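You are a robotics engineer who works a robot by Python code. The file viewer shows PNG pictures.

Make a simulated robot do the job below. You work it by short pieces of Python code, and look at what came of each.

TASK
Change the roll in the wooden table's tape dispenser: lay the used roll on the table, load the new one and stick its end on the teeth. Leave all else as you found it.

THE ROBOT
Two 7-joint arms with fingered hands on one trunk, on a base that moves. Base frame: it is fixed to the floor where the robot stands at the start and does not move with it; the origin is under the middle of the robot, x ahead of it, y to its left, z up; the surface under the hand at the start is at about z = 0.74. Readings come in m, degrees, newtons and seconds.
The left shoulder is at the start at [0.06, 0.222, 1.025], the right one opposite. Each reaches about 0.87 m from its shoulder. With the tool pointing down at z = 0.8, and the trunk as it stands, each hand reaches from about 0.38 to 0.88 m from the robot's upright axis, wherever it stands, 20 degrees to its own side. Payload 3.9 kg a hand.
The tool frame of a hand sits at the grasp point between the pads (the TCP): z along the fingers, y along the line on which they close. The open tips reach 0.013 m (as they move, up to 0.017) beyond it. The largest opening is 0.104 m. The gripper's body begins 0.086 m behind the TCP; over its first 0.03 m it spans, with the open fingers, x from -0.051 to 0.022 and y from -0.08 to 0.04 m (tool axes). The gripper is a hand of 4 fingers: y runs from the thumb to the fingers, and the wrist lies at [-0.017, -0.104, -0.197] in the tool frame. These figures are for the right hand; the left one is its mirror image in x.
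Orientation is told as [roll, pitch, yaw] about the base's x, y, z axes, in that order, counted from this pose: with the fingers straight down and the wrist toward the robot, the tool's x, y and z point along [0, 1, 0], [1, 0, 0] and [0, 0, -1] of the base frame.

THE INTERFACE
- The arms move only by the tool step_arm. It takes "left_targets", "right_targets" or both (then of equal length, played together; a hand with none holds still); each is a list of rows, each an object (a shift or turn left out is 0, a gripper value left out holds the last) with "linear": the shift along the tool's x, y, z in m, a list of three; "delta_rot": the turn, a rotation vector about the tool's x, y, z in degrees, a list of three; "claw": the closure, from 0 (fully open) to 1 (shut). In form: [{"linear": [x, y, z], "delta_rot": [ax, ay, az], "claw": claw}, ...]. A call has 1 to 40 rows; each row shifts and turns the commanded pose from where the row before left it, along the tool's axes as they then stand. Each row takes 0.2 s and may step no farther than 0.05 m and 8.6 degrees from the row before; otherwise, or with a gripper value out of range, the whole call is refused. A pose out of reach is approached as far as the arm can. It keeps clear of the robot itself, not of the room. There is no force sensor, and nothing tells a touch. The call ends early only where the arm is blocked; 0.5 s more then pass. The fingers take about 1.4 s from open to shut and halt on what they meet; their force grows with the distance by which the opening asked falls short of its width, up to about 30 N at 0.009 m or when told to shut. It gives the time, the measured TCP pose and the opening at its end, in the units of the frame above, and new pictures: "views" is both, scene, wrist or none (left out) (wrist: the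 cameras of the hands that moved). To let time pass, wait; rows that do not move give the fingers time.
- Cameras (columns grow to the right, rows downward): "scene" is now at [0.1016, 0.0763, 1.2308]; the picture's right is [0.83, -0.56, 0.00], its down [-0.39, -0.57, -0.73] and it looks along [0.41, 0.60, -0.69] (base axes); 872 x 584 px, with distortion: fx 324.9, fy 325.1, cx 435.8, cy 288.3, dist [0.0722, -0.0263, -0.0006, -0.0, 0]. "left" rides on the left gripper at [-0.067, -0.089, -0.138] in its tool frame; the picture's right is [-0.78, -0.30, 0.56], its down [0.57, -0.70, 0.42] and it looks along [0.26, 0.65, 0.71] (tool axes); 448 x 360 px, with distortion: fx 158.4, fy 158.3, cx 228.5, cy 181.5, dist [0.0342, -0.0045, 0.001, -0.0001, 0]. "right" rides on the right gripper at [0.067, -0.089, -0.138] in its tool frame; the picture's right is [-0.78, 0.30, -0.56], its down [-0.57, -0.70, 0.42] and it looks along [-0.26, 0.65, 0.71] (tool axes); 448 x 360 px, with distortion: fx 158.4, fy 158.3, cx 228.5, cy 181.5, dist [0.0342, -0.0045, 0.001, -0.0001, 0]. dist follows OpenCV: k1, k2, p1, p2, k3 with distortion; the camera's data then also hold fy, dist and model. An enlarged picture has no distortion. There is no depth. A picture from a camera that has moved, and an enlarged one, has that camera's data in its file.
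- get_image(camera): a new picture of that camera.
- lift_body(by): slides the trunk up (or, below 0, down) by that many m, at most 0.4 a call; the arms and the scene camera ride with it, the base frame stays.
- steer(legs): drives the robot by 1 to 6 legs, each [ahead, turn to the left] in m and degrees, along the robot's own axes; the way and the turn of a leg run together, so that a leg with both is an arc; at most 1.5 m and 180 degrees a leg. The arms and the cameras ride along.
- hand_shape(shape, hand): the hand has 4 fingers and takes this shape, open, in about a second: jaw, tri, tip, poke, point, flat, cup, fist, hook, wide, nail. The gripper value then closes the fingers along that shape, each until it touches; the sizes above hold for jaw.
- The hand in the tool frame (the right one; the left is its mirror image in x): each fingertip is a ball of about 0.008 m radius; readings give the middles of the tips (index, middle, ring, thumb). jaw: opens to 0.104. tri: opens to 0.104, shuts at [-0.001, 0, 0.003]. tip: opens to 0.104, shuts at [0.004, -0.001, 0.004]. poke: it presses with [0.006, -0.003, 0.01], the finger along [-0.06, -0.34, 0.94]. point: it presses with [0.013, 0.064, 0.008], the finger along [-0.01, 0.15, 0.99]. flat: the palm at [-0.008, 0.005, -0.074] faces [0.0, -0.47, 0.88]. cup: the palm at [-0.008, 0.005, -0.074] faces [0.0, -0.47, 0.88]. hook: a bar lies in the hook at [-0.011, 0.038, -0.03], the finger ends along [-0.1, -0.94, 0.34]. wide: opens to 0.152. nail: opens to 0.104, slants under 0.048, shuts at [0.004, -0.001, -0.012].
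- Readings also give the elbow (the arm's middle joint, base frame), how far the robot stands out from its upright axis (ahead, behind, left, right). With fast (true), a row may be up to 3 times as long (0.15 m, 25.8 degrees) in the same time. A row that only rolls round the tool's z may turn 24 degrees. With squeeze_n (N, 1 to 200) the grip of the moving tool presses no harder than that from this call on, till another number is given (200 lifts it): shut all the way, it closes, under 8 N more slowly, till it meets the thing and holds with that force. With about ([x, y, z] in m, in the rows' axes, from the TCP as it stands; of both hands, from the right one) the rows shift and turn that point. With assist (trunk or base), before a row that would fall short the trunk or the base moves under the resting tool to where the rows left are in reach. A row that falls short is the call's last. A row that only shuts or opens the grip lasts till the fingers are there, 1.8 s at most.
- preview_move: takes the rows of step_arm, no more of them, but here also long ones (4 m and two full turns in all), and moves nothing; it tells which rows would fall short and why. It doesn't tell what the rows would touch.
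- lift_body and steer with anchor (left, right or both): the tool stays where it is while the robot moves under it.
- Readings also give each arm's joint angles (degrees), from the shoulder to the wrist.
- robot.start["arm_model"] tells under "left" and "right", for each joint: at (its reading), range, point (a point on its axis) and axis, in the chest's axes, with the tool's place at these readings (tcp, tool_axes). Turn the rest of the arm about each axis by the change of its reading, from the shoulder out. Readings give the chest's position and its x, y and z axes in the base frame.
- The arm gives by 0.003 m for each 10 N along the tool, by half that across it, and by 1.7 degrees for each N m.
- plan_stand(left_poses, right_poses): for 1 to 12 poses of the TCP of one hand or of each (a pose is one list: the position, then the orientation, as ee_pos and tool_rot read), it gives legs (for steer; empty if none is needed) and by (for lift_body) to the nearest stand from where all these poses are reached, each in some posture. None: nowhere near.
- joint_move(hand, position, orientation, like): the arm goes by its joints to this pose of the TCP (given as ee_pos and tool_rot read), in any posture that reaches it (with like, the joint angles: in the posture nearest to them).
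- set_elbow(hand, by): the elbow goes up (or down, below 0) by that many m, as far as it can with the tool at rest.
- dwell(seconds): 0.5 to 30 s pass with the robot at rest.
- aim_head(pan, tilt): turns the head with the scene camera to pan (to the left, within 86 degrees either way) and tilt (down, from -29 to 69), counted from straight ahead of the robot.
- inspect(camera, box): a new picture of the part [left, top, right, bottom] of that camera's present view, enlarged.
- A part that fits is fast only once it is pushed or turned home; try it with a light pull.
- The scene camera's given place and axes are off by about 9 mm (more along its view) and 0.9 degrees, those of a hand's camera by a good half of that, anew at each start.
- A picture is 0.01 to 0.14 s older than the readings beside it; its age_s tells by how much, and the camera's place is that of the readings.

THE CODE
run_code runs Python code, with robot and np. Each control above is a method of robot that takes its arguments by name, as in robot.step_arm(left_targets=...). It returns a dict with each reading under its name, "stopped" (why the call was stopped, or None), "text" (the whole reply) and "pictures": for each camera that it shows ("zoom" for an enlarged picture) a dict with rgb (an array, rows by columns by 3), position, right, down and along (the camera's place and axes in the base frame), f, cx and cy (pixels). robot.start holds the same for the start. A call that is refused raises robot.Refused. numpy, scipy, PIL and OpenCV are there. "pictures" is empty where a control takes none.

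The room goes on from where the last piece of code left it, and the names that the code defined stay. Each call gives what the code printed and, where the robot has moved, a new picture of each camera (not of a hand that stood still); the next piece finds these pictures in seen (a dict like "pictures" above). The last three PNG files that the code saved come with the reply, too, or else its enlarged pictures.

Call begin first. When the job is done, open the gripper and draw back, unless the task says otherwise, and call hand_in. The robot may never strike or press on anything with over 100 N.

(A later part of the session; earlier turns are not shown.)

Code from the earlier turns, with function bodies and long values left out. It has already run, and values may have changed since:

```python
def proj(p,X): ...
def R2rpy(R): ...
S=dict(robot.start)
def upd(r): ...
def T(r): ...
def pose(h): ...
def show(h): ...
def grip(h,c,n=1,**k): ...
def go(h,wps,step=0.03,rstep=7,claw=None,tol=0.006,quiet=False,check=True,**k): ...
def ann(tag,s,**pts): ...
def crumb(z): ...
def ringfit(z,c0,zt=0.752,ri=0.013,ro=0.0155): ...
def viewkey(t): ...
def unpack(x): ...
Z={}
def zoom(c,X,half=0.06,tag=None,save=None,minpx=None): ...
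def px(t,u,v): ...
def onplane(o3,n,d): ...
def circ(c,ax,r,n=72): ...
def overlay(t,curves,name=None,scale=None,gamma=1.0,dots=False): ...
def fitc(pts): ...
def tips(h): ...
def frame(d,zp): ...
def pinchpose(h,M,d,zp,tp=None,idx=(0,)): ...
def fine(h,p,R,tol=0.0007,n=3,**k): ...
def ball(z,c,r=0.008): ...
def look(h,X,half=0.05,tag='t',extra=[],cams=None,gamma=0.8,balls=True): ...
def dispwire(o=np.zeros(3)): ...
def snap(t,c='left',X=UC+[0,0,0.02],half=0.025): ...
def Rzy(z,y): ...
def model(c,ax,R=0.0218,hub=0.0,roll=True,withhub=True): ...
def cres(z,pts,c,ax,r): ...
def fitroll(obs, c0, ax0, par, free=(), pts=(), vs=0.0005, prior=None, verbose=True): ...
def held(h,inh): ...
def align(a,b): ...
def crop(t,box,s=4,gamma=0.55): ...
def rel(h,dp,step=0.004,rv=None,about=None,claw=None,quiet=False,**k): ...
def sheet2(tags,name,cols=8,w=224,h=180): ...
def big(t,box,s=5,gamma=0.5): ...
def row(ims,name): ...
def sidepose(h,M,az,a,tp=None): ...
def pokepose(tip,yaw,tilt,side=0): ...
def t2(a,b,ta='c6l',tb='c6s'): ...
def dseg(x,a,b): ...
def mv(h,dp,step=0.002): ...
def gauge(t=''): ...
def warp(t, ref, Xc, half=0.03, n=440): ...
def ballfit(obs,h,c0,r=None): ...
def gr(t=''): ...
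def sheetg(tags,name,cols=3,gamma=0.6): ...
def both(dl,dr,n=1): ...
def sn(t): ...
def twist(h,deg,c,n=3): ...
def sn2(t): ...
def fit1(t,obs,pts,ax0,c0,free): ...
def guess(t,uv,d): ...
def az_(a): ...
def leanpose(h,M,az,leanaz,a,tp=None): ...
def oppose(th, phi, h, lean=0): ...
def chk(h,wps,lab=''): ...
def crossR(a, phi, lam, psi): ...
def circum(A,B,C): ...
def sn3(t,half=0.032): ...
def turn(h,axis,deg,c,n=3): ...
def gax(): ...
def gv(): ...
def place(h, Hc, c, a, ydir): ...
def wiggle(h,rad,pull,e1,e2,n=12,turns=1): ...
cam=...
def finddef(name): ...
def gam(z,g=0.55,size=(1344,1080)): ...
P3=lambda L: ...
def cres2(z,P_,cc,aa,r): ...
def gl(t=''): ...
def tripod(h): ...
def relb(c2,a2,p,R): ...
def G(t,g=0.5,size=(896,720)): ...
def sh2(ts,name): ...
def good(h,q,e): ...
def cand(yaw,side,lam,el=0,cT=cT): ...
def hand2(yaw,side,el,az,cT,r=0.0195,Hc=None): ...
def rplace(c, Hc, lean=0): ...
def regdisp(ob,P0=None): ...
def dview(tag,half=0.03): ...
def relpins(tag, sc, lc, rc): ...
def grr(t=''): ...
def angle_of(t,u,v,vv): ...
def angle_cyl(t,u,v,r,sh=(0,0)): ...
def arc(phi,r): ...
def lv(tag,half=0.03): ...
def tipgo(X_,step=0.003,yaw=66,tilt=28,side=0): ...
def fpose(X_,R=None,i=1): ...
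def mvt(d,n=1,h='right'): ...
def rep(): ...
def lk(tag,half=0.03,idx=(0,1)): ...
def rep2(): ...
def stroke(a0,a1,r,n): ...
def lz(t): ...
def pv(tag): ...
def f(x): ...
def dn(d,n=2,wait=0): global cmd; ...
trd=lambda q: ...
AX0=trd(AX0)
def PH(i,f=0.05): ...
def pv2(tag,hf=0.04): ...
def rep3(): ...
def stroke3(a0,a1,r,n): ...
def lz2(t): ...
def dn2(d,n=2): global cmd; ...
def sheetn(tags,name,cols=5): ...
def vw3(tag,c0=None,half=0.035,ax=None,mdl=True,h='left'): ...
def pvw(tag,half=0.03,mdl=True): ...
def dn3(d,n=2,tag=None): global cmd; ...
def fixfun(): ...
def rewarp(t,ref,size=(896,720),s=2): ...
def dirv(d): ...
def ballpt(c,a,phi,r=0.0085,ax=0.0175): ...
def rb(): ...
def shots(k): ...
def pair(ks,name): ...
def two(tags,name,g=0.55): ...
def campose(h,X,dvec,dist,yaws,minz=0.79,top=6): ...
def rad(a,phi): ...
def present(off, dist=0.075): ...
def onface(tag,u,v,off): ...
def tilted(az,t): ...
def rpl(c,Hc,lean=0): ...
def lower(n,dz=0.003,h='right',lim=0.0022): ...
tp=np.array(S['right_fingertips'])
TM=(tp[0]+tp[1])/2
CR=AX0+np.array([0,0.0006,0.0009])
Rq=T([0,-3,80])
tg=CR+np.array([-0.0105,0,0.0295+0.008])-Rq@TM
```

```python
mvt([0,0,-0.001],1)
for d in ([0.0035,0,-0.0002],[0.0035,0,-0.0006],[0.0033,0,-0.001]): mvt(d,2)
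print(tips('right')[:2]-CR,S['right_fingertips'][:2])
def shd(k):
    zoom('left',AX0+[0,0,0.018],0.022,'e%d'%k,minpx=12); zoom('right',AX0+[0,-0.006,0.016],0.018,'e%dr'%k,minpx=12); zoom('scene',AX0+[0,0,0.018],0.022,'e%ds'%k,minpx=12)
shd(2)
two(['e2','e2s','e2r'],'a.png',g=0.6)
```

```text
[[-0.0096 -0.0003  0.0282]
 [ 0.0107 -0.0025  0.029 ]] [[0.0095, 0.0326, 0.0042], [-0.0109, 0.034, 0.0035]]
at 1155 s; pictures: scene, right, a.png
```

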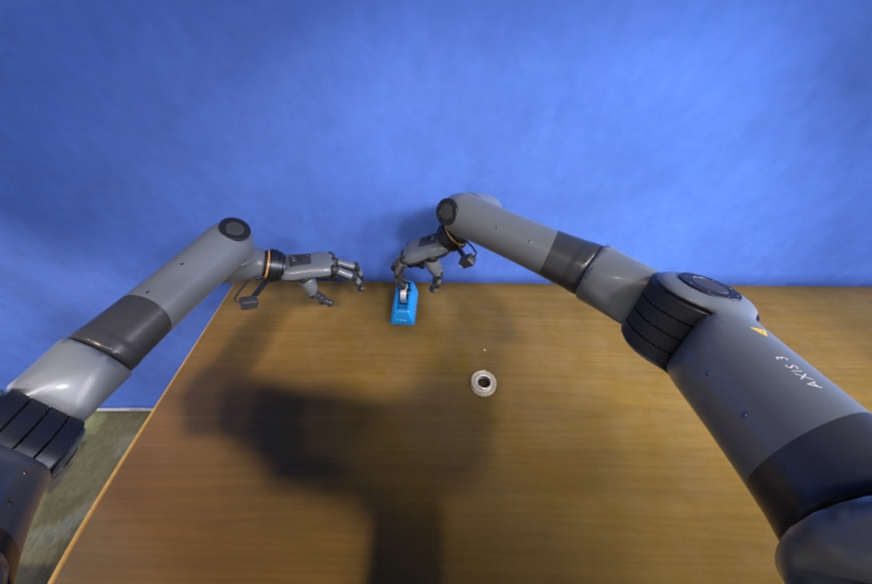

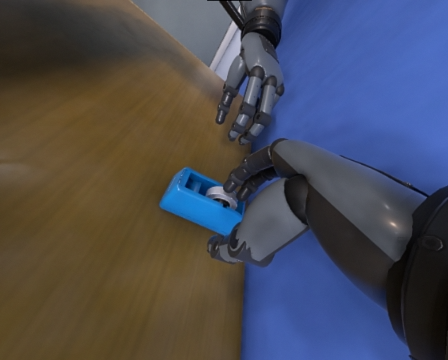

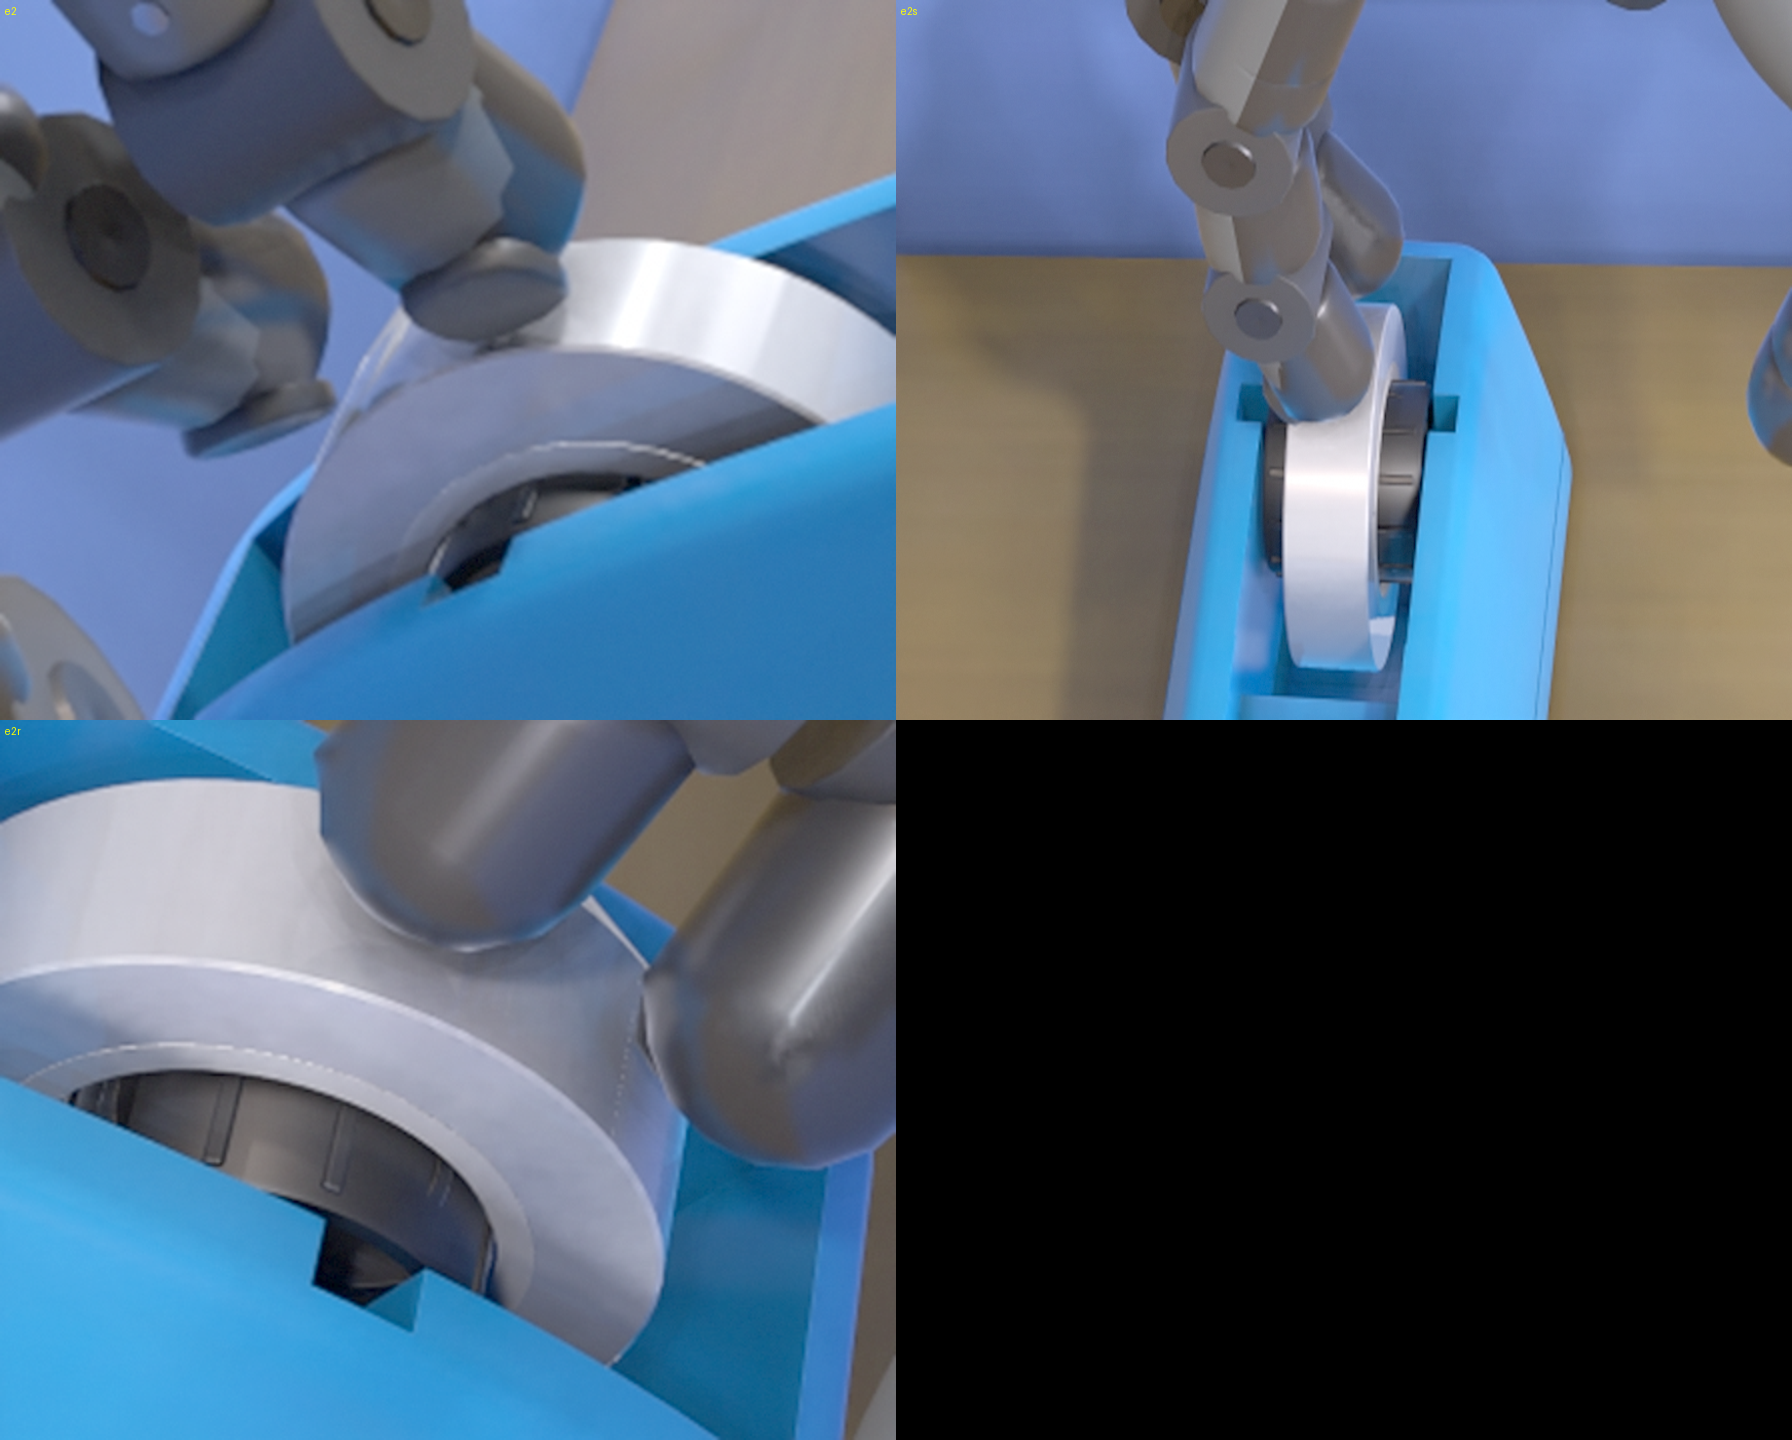

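```python
mvt([0,0,0.002],1); mvt([0,-0.0033,0],1); mvt([0,0,-0.0025],2)
print(tips('right')[:2]-CR,S['right_fingertips'][:2])
shd(3)
Adir=dirv(80); p_0,R_0=pose('right'); cmd=np.zeros(3)
dn3([0,0,-0.003],2); print(S['right_fingertips'][:2]); shd(4)
two(['e3','e3r','e4','e4r'],'a.png',g=0.6); two(['e3s','e4s'],'b.png',g=0.6)
```

```text
[[-0.0094 -0.0018  0.028 ]
 [ 0.0107 -0.0054  0.028 ]] [[0.0101, 0.0344, 0.0042], [-0.0103, 0.0343, 0.0041]]
cmd -3.0 lag f/s/z [-0.  -0.1  4. ] F [ 1.  0. 13.] rot [ 0.3 -0.4 -0.1] idx [0.0101, 0.0344, 0.0042] t 1158.2 None
[[0.0101, 0.0344, 0.0042], [-0.0103, 0.0343, 0.0041]]
at 1158 s; pictures: scene, right, a.png, b.png
```

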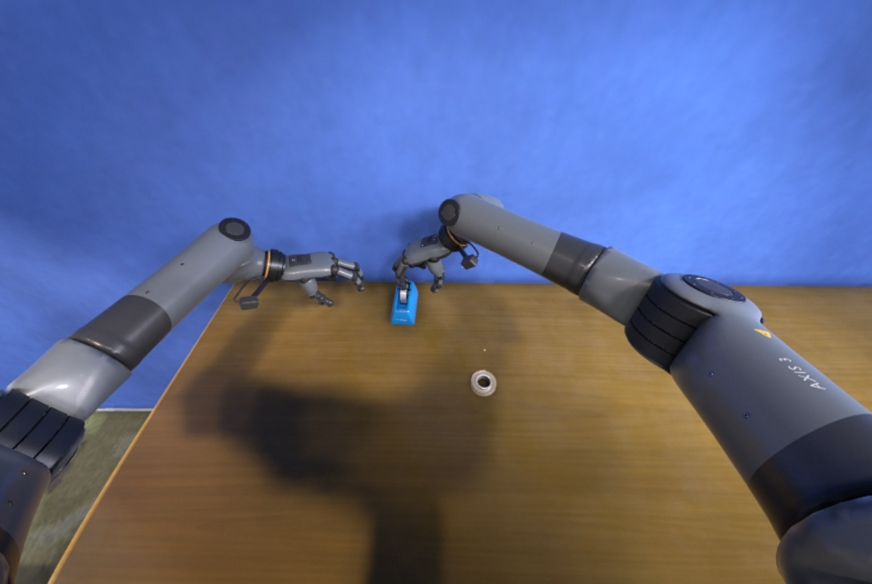

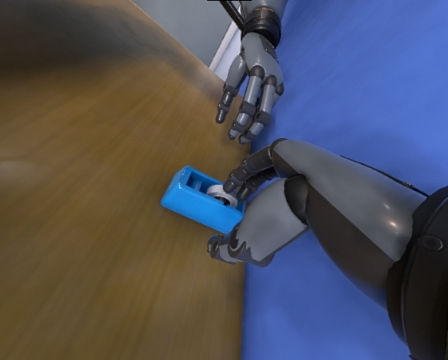

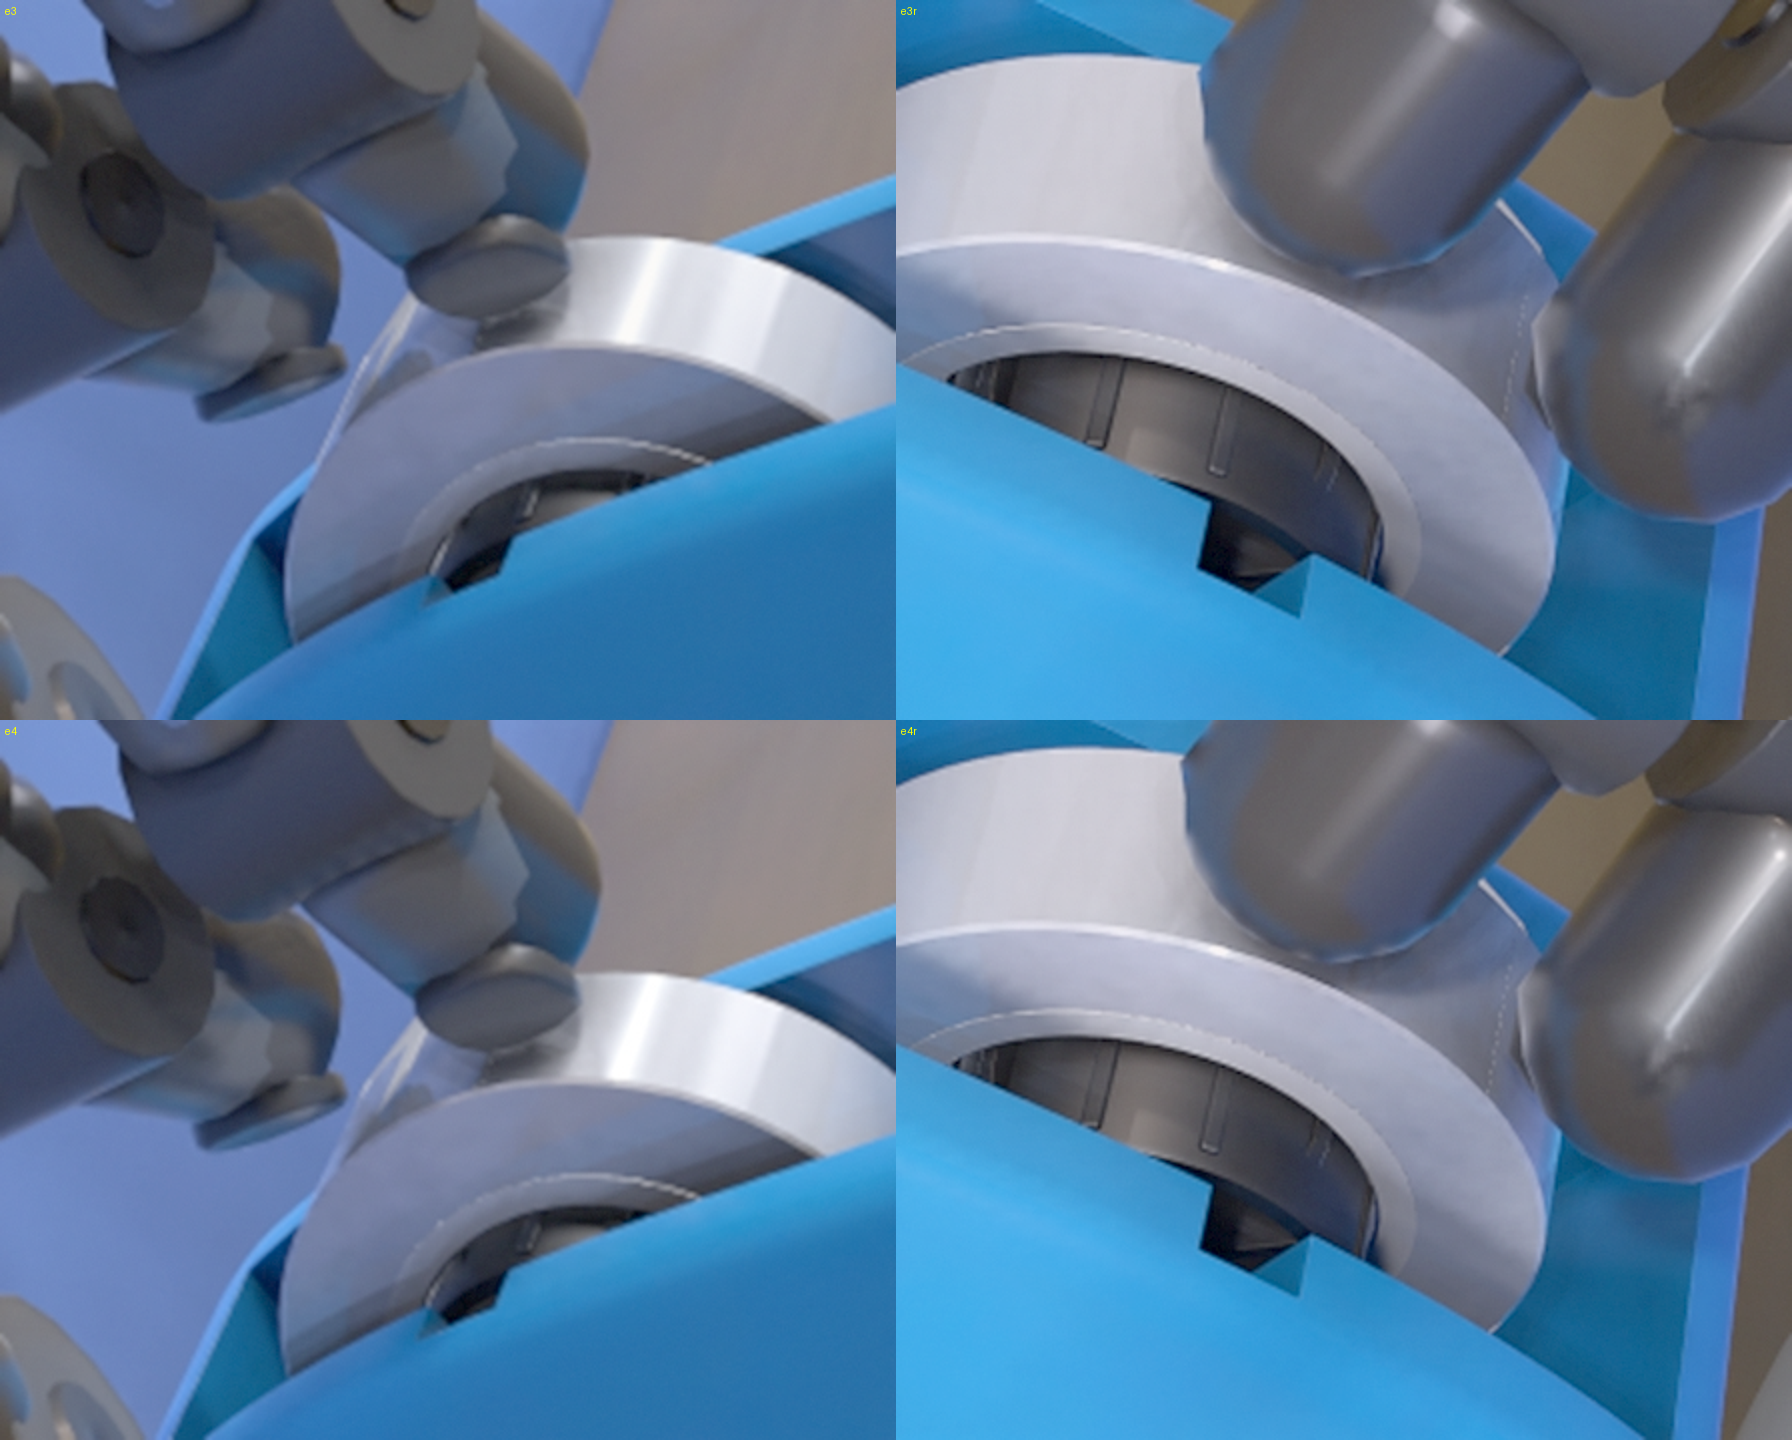

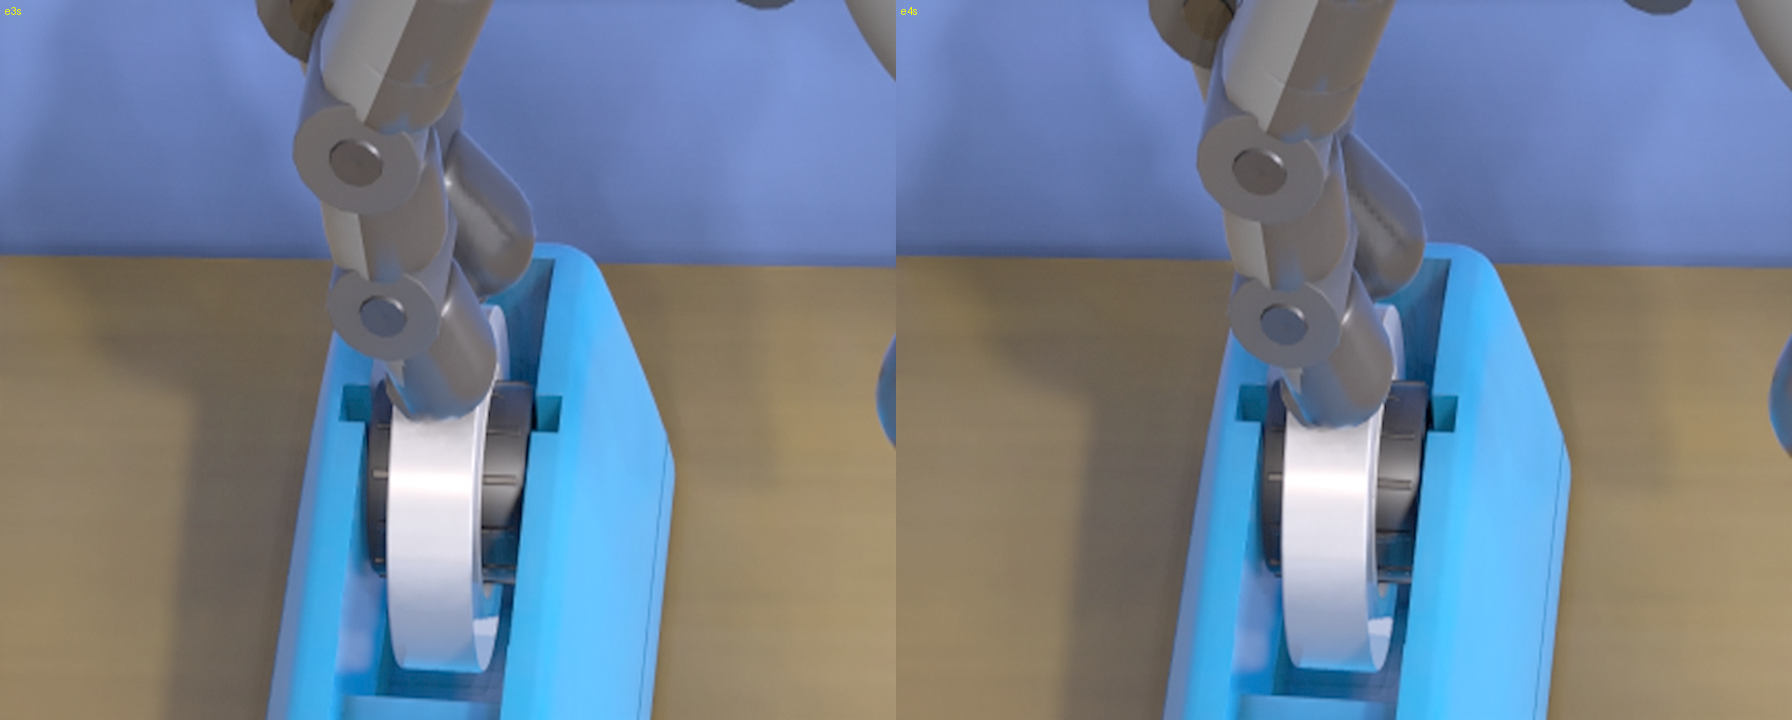

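```python
r=upd(robot.get_image(camera='left')); pc_=cam(r['pictures']['left'],'left'); uv=proj(pc_,AX0+[0,0.006,0.015])[0]; print(uv)
BOXL=[int(uv[0]-19),int(uv[1]-15),int(uv[0]+19),int(uv[1]+15)]
def fx(tag,c='left',box=None):
    r=upd(robot.inspect(camera=c,box=BOXL if box is None else box)); z=cam(r['pictures']['zoom'],c); z['cam']=c; z['L']=pose('left'); z['R']=pose('right'); Z[tag]=z; return z
fx('f0')
for k in range(1,4):
    dn3([0,0,-0.003],2); print('   ',S['right_fingertips'][:2]); fx('f%d'%k)
shd(5)
two(['f0','f1','f2','f3'],'a.png',g=0.6); two(['e5s','e5r'],'b.png',g=0.6)
```

```text
[237.8815 164.4244]
cmd -6.0 lag f/s/z [1.9 0.6 6. ] F [-2. 14. 20.] rot [ 0.8 -0.5  0.1] idx [0.0103, 0.0345, 0.0029] t 1159.2 None
    [[0.0103, 0.0345, 0.0029], [-0.0107, 0.0339, 0.0027]]
cmd -9.0 lag f/s/z [1.9 0.4 9.3] F [-0. 15. 31.] rot [ 1.  -0.7 -0. ] idx [0.0105, 0.0349, 0.0043] t 1160.0 None
    [[0.0105, 0.0349, 0.0043], [-0.0114, 0.0348, 0.0042]]
cmd -12.0 lag f/s/z [ 2.4  0.6 11.9] F [-1. 19. 40.] rot [ 1.3 -1.  -0.1] idx [0.0103, 0.0334, 0.0042] t 1160.7 None
    [[0.0103, 0.0334, 0.0042], [-0.0116, 0.0332, 0.0045]]
at 1161 s; pictures: scene, a.png, b.png
```

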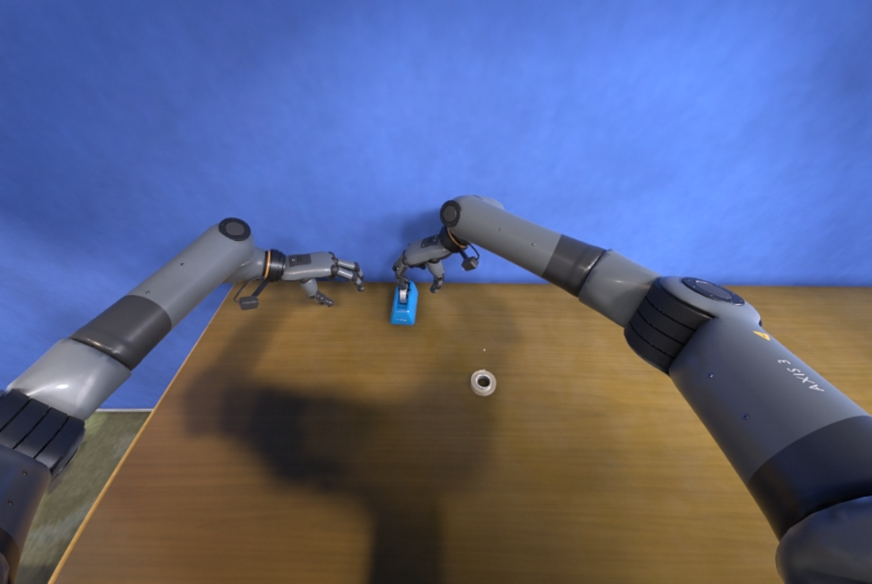

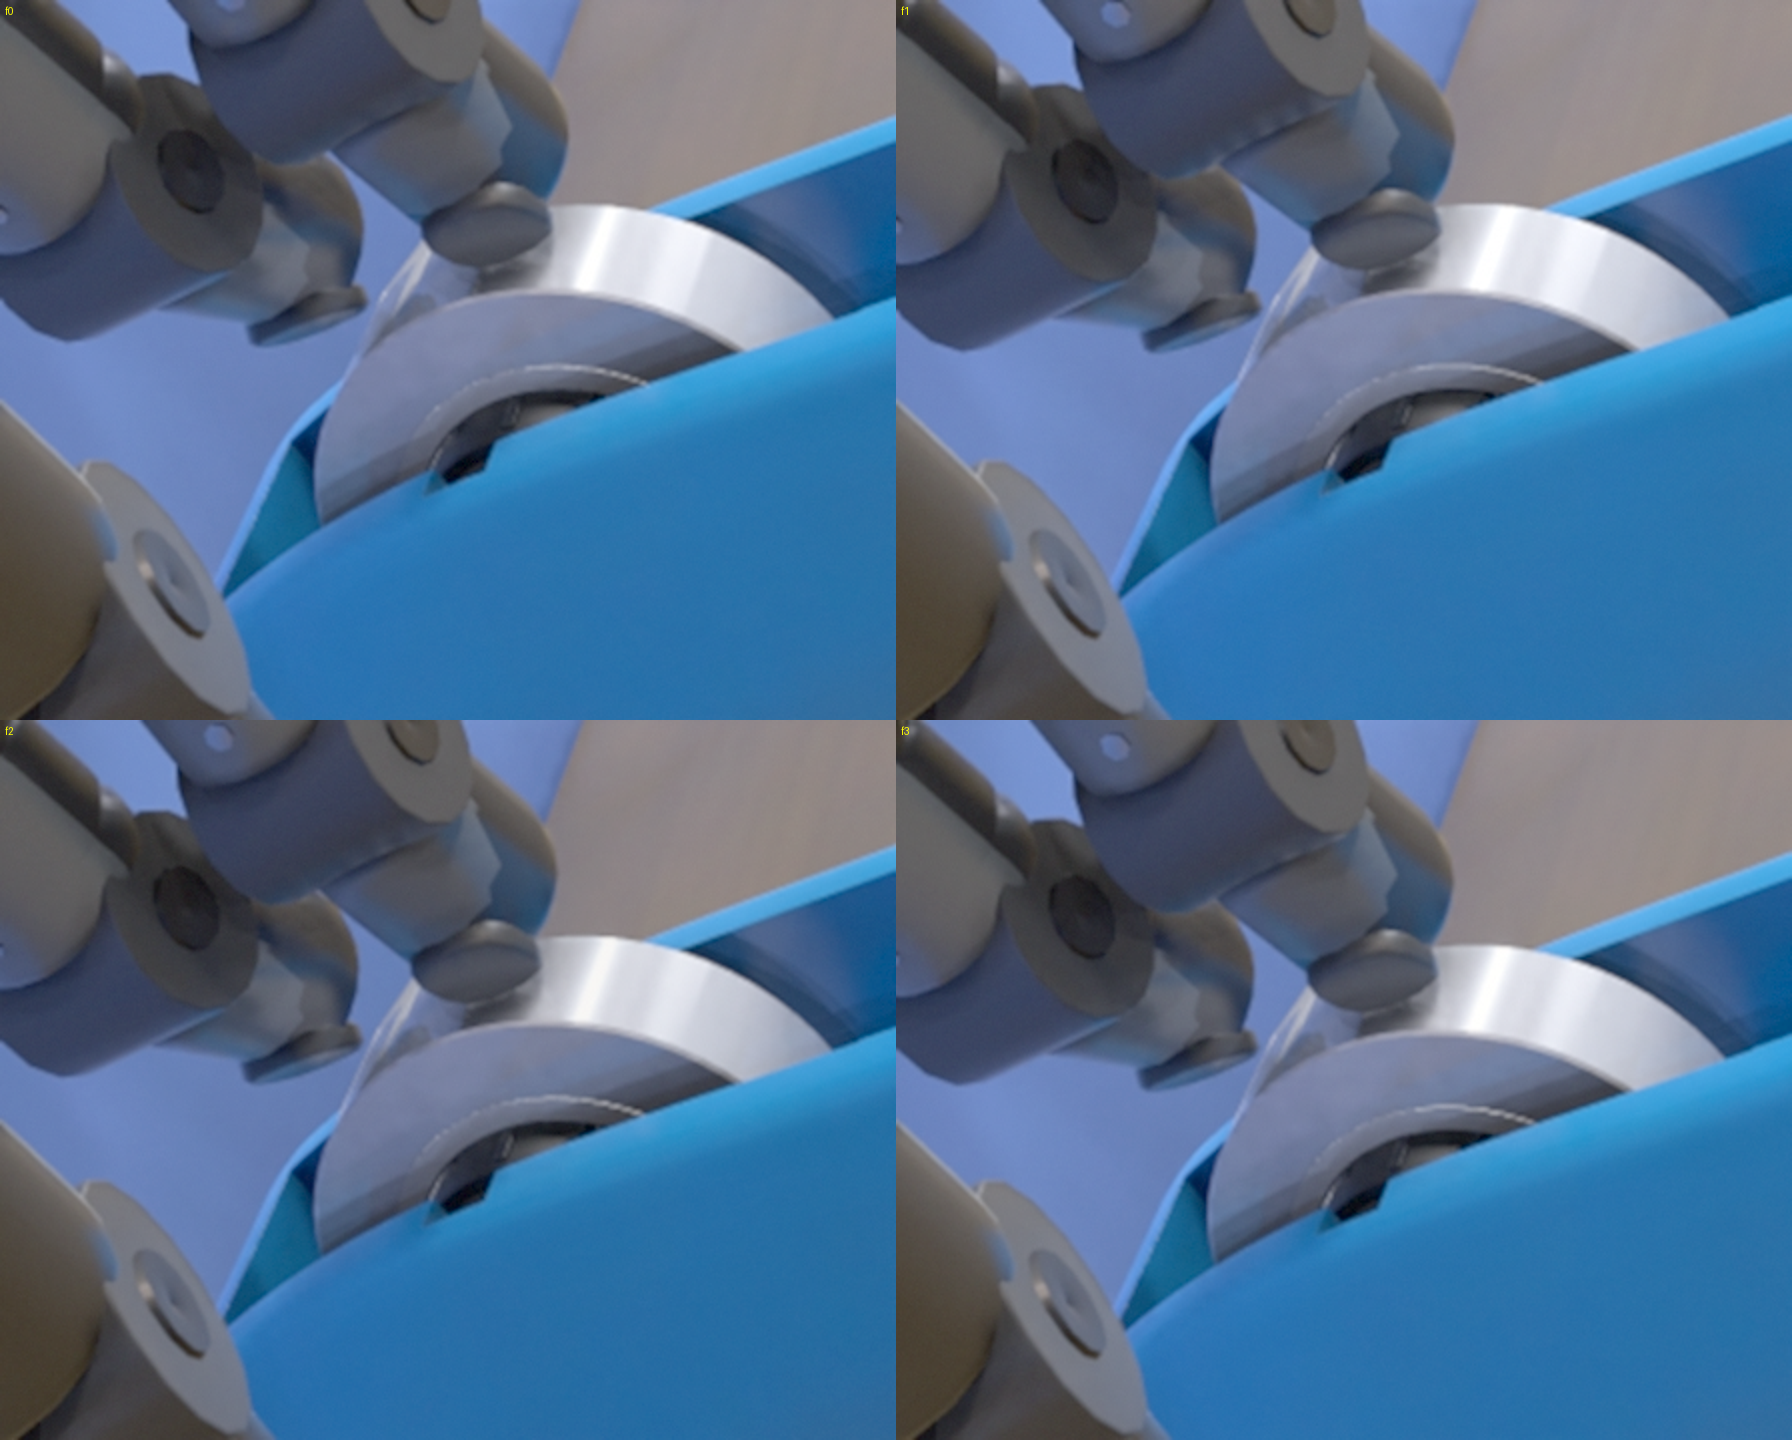

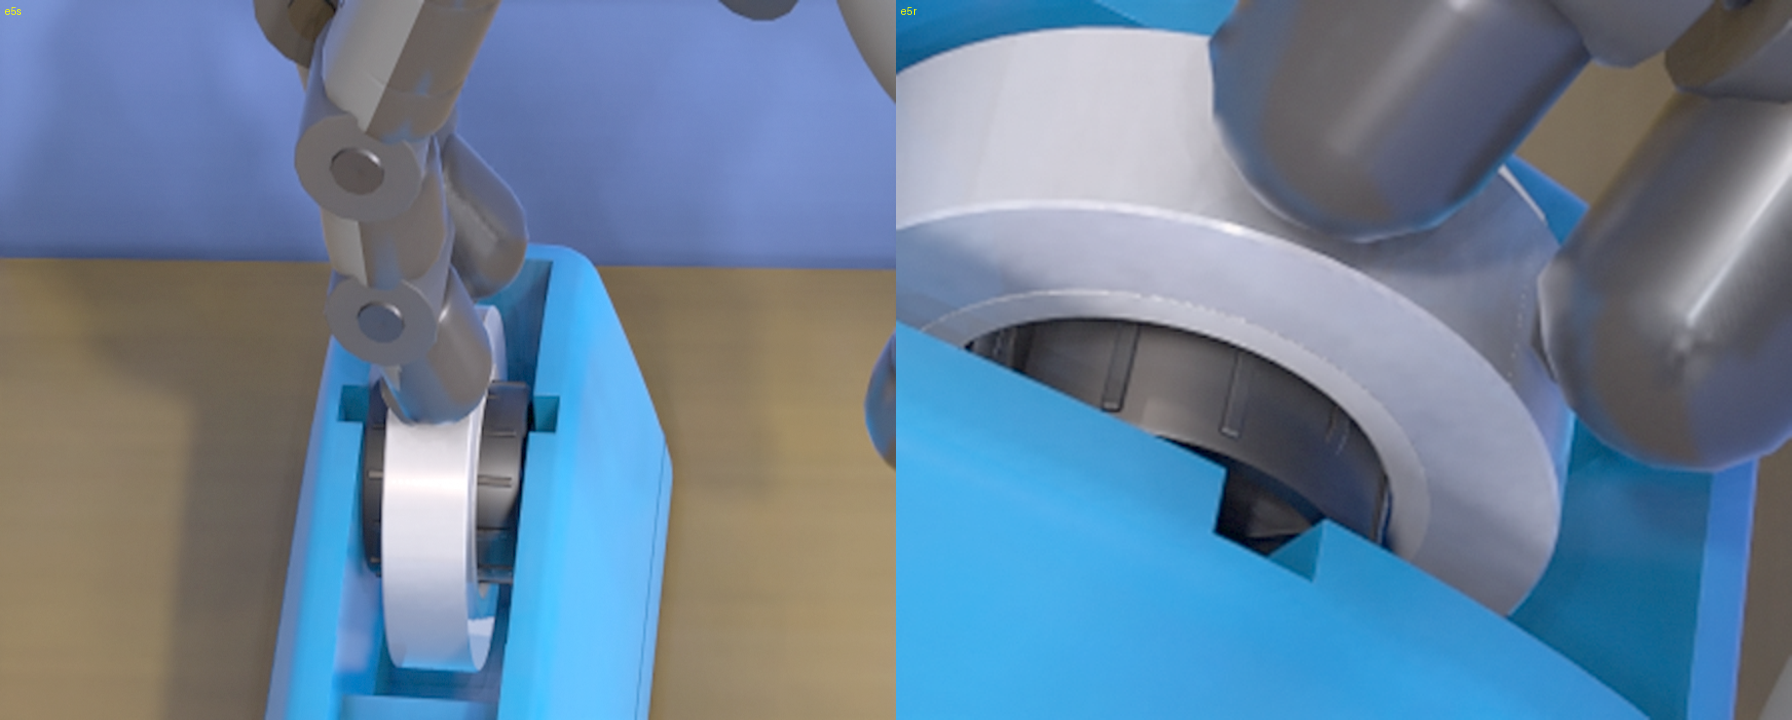

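```python
for k in range(4,8):
    dn3(np.array([0,0,-0.0026])-Adir*0.0003,2); print('   ',S['right_fingertips'][:2]); fx('f%d'%k)
shd(6)
two(['f4','f5','f6','f7'],'a.png',g=0.6); two(['e6s','e6r'],'b.png',g=0.6)
```

```text
cmd -14.6 lag f/s/z [ 1.6  0.1 14.2] F [ 2. 13. 48.] rot [ 1.7 -1.1 -0.1] idx [0.0103, 0.0334, 0.0042] t 1161.5 None
    [[0.0103, 0.0334, 0.0042], [-0.0116, 0.0332, 0.0045]]
cmd -17.2 lag f/s/z [ 2.   0.2 15.6] F [ 2. 16. 53.] rot [ 2.  -1.2 -0.1] idx [0.0103, 0.0334, 0.0042] t 1162.4 None
    [[0.0103, 0.0334, 0.0042], [-0.0104, 0.034, 0.0025]]
cmd -19.8 lag f/s/z [ 2.5 -0.7 18.4] F [ 8. 19. 62.] rot [ 2.3 -1.3 -0.1] idx [0.0096, 0.0339, 0.0045] t 1163.3 None
    [[0.0096, 0.0339, 0.0045], [-0.0113, 0.0338, 0.0035]]
cmd -22.4 lag f/s/z [ 2.7 -0.9 21. ] F [ 9. 20. 71.] rot [ 2.6 -1.5  0. ] idx [0.0096, 0.0339, 0.0045] t 1164.2 None
    [[0.0096, 0.0339, 0.0045], [-0.0113, 0.0338, 0.0035]]
at 1164 s; pictures: scene, a.png, b.png
```

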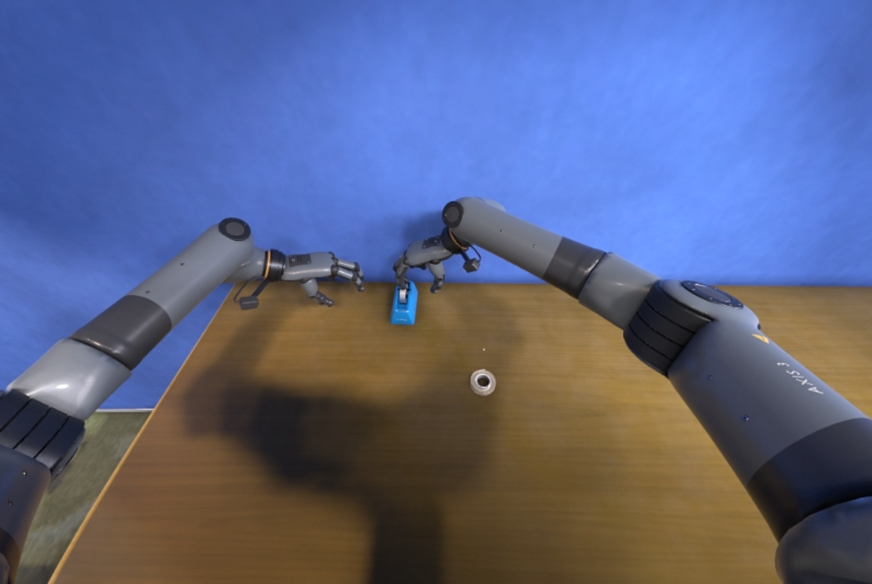

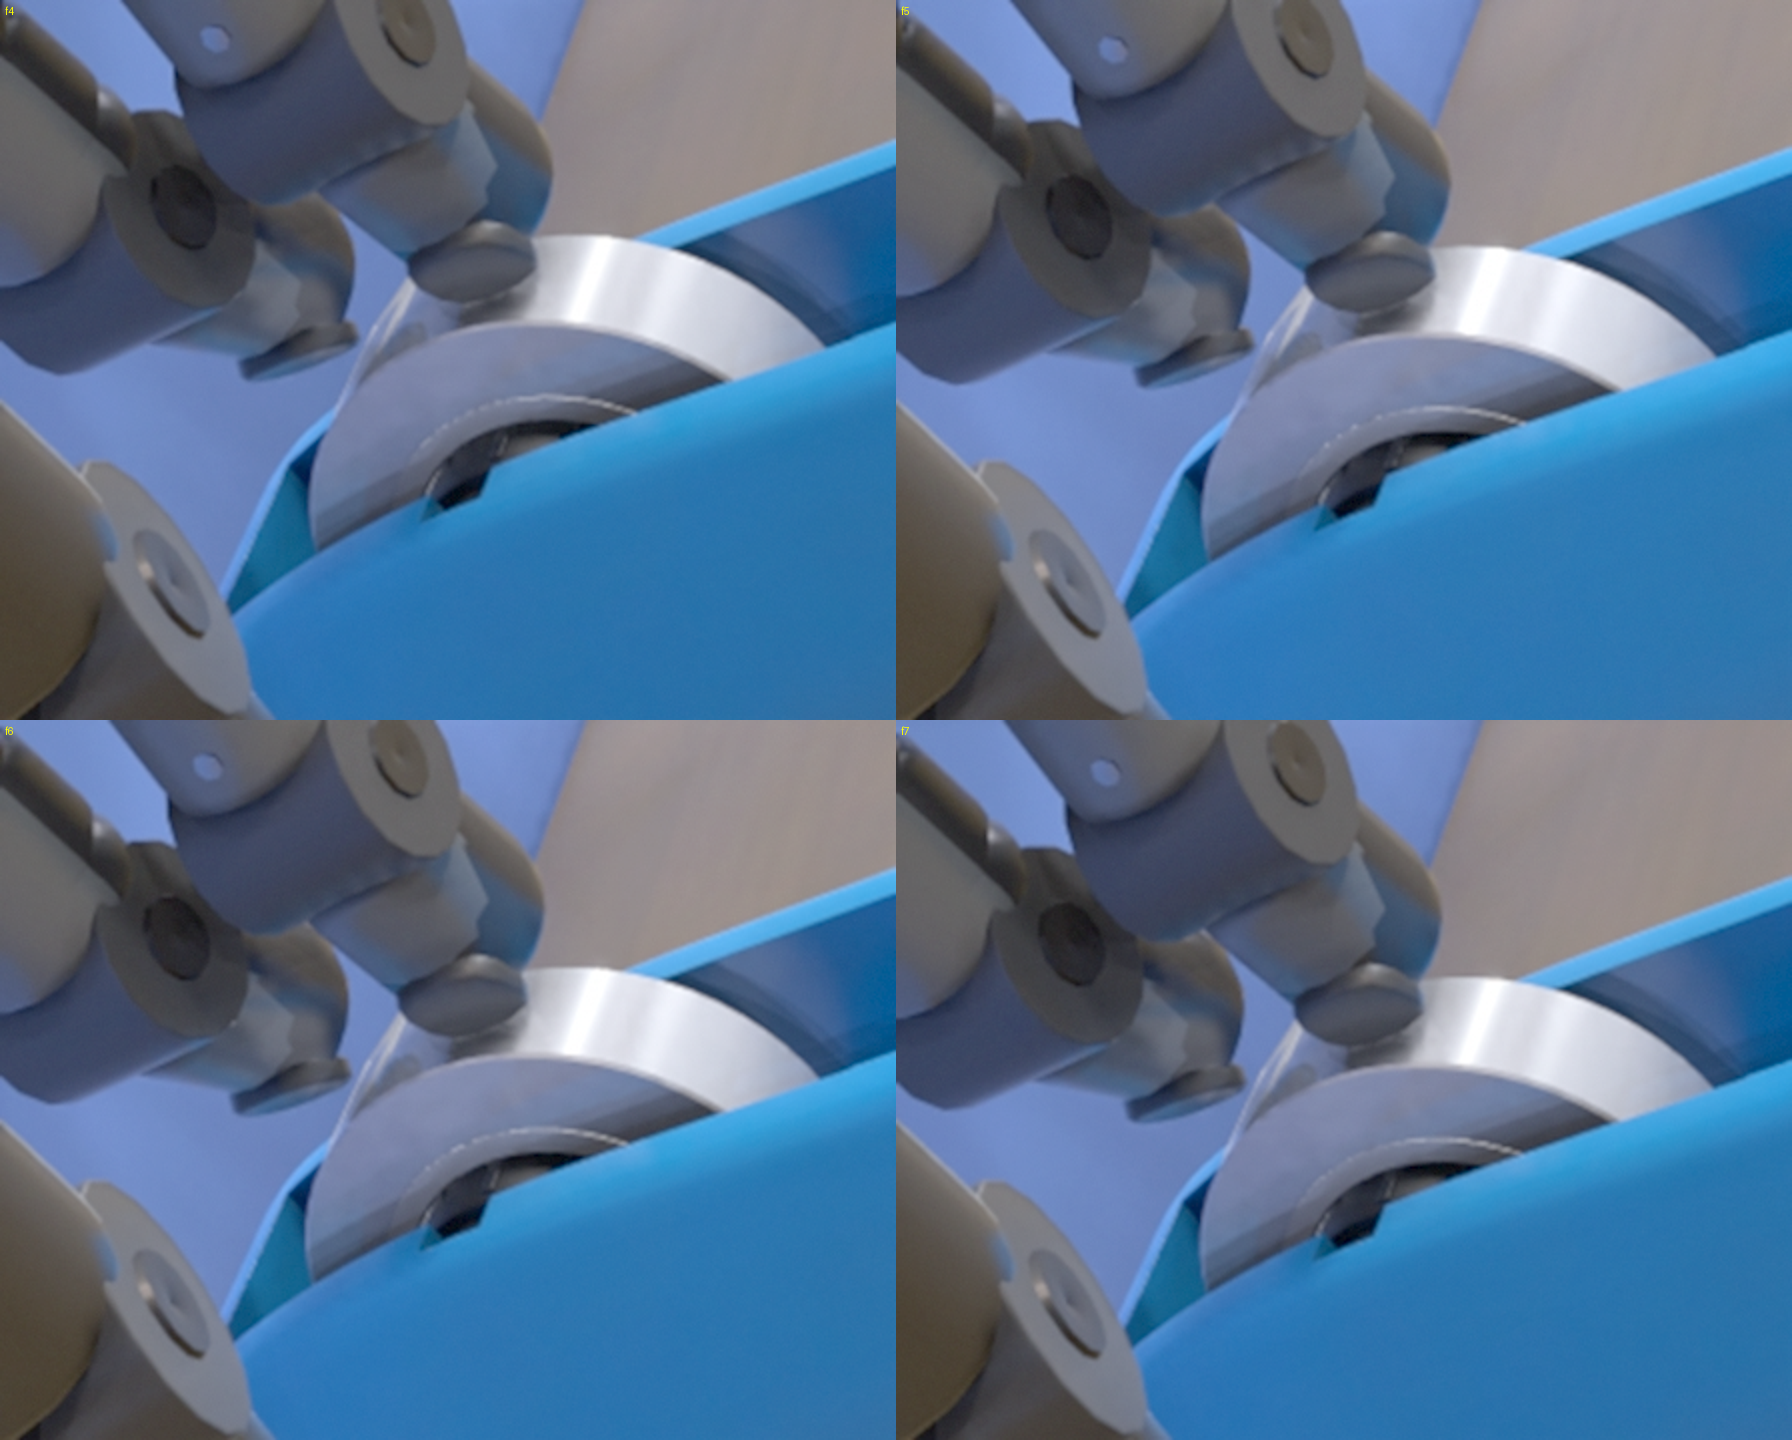

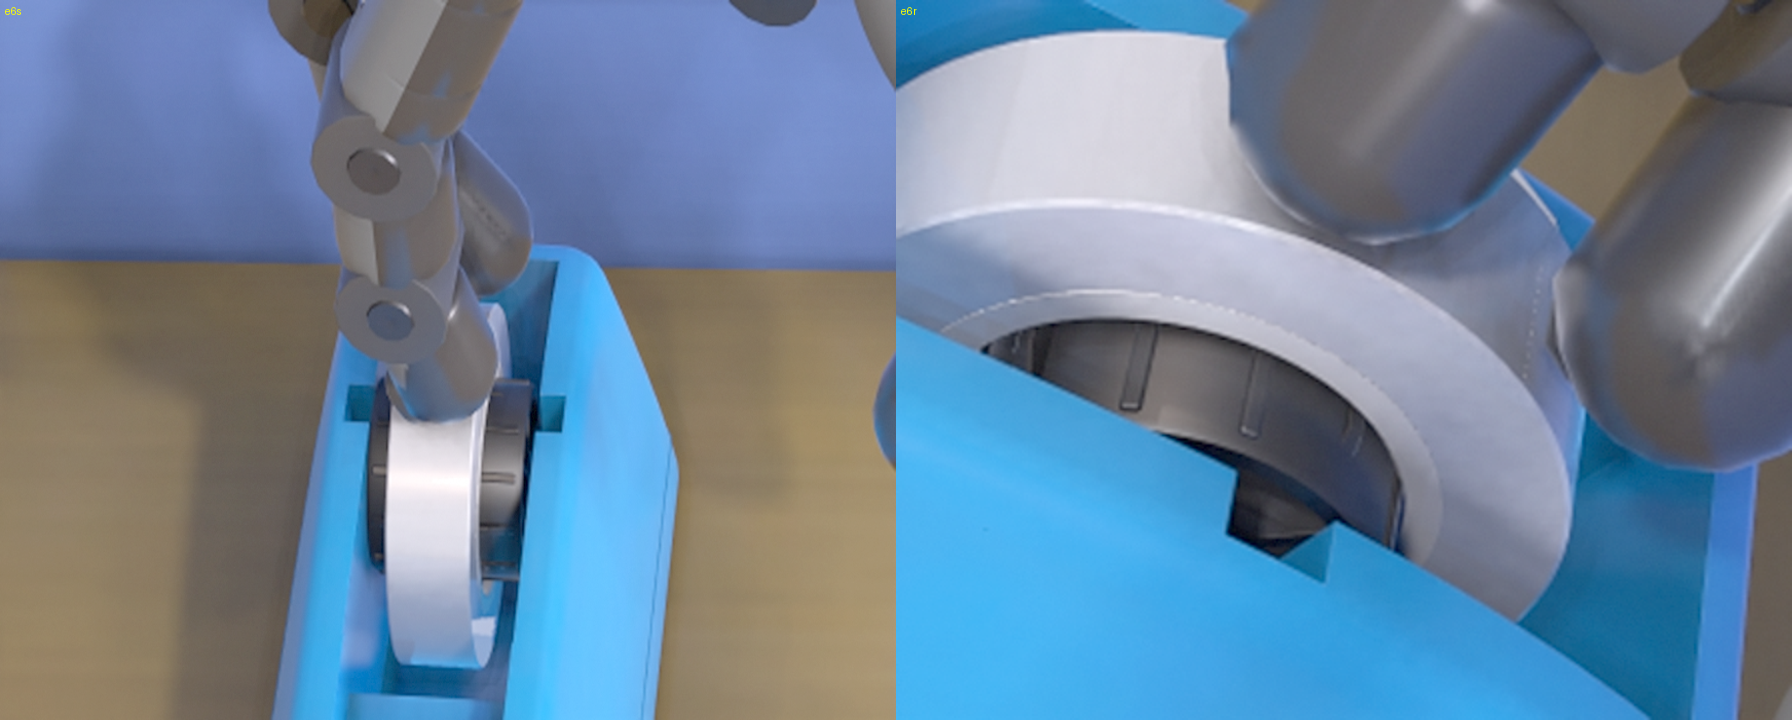

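```python
for k in range(8):
    z=Z['f%d'%k]; print(k,'L',np.round(z['L'][0],4),np.round(R2rpy(z['L'][1]),2),'R',np.round(z['R'][0],4),np.round(R2rpy(z['R'][1]),2))
r=robot.dwell(seconds=0.5); upd(r); print(r['text'])
```

```text
0 L [0.7843 0.2839 0.7961] [ -0.4 -24.8 -69.1] R [0.802  0.1154 0.8079] [-0.2 -3.5 79.9]
1 L [0.7832 0.2849 0.7968] [ -0.4 -24.7 -69.2] R [0.8017 0.1174 0.8069] [-0.3 -4.  80.1]
2 L [0.7833 0.2837 0.7972] [ -0.3 -24.8 -69.2] R [0.8019 0.1174 0.8072] [-0.4 -4.2 80. ]
3 L [0.7828 0.2835 0.7976] [ -0.3 -24.8 -69.2] R [0.8017 0.1179 0.8068] [-0.7 -4.6 80. ]
4 L [0.7817 0.284  0.7988] [ -0.2 -24.8 -69.2] R [0.8021 0.1168 0.8065] [-0.7 -5.  80. ]
5 L [0.7813 0.2838 0.7992] [ -0.2 -24.8 -69.2] R [0.802  0.1169 0.8053] [-0.7 -5.3 80. ]
6 L [0.7813 0.2838 0.7993] [ -0.2 -24.8 -69.2] R [0.8029 0.1169 0.8055] [-0.8 -5.6 80. ]
7 L [0.7815 0.2847 0.7991] [ -0.2 -24.7 -69.3] R [0.803  0.1168 0.8055] [-0.9 -5.9 80.1]
time_s: 1164.9
left_ee_pos: [0.6435, 0.5269, 0.7991]
left_tool_rot: [-0.2, -24.7, -50.0]
left_finger_gap: 0.0604
left_shape: tri
left_fingertips: [[-0.0097, 0.0386, 0.0037], [0.0105, 0.0392, 0.0041], [0.0295, -0.0062, -0.0544], [-0.0002, -0.04, 0.0028]]
left_joint angles: [36.6, 48.5, -29.1, 73.7, 113.2, -59.7, -68.7]
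left_elbow: [0.206, 0.5944, 0.9895]
right_ee_pos: [0.719, 0.3754, 0.8053]
right_tool_rot: [-0.8, -6.1, 99.4]
right_finger_gap: 0.052
right_shape: tri
right_fingertips: [[0.0096, 0.0339, 0.0045], [-0.0113, 0.0338, 0.0035], [-0.0298, -0.0068, -0.0543], [0.0001, -0.0348, 0.0024]]
right_joint angles: [66.7, 26.7, -61.0, 62.0, 98.8, -53.4, -45.7]
right_elbow: [0.5361, -0.0132, 1.0453]
trunk travel left (down, up): [-0.575, 0.365]
robot x, y, heading: [0.1017, 0.1204, 19.5]
stands out: [0.713, 0.235, 0.486, 0.347]
chest position: [0.1006, 0.1189, 1.1222]
chest axes: [[0.9422, 0.3351, 0.0046], [-0.3351, 0.9422, 0.001], [-0.004, -0.0025, 1.0]]
head pan, tilt: [0.0, 45.1]
at 1165 s; pictures: scene
```

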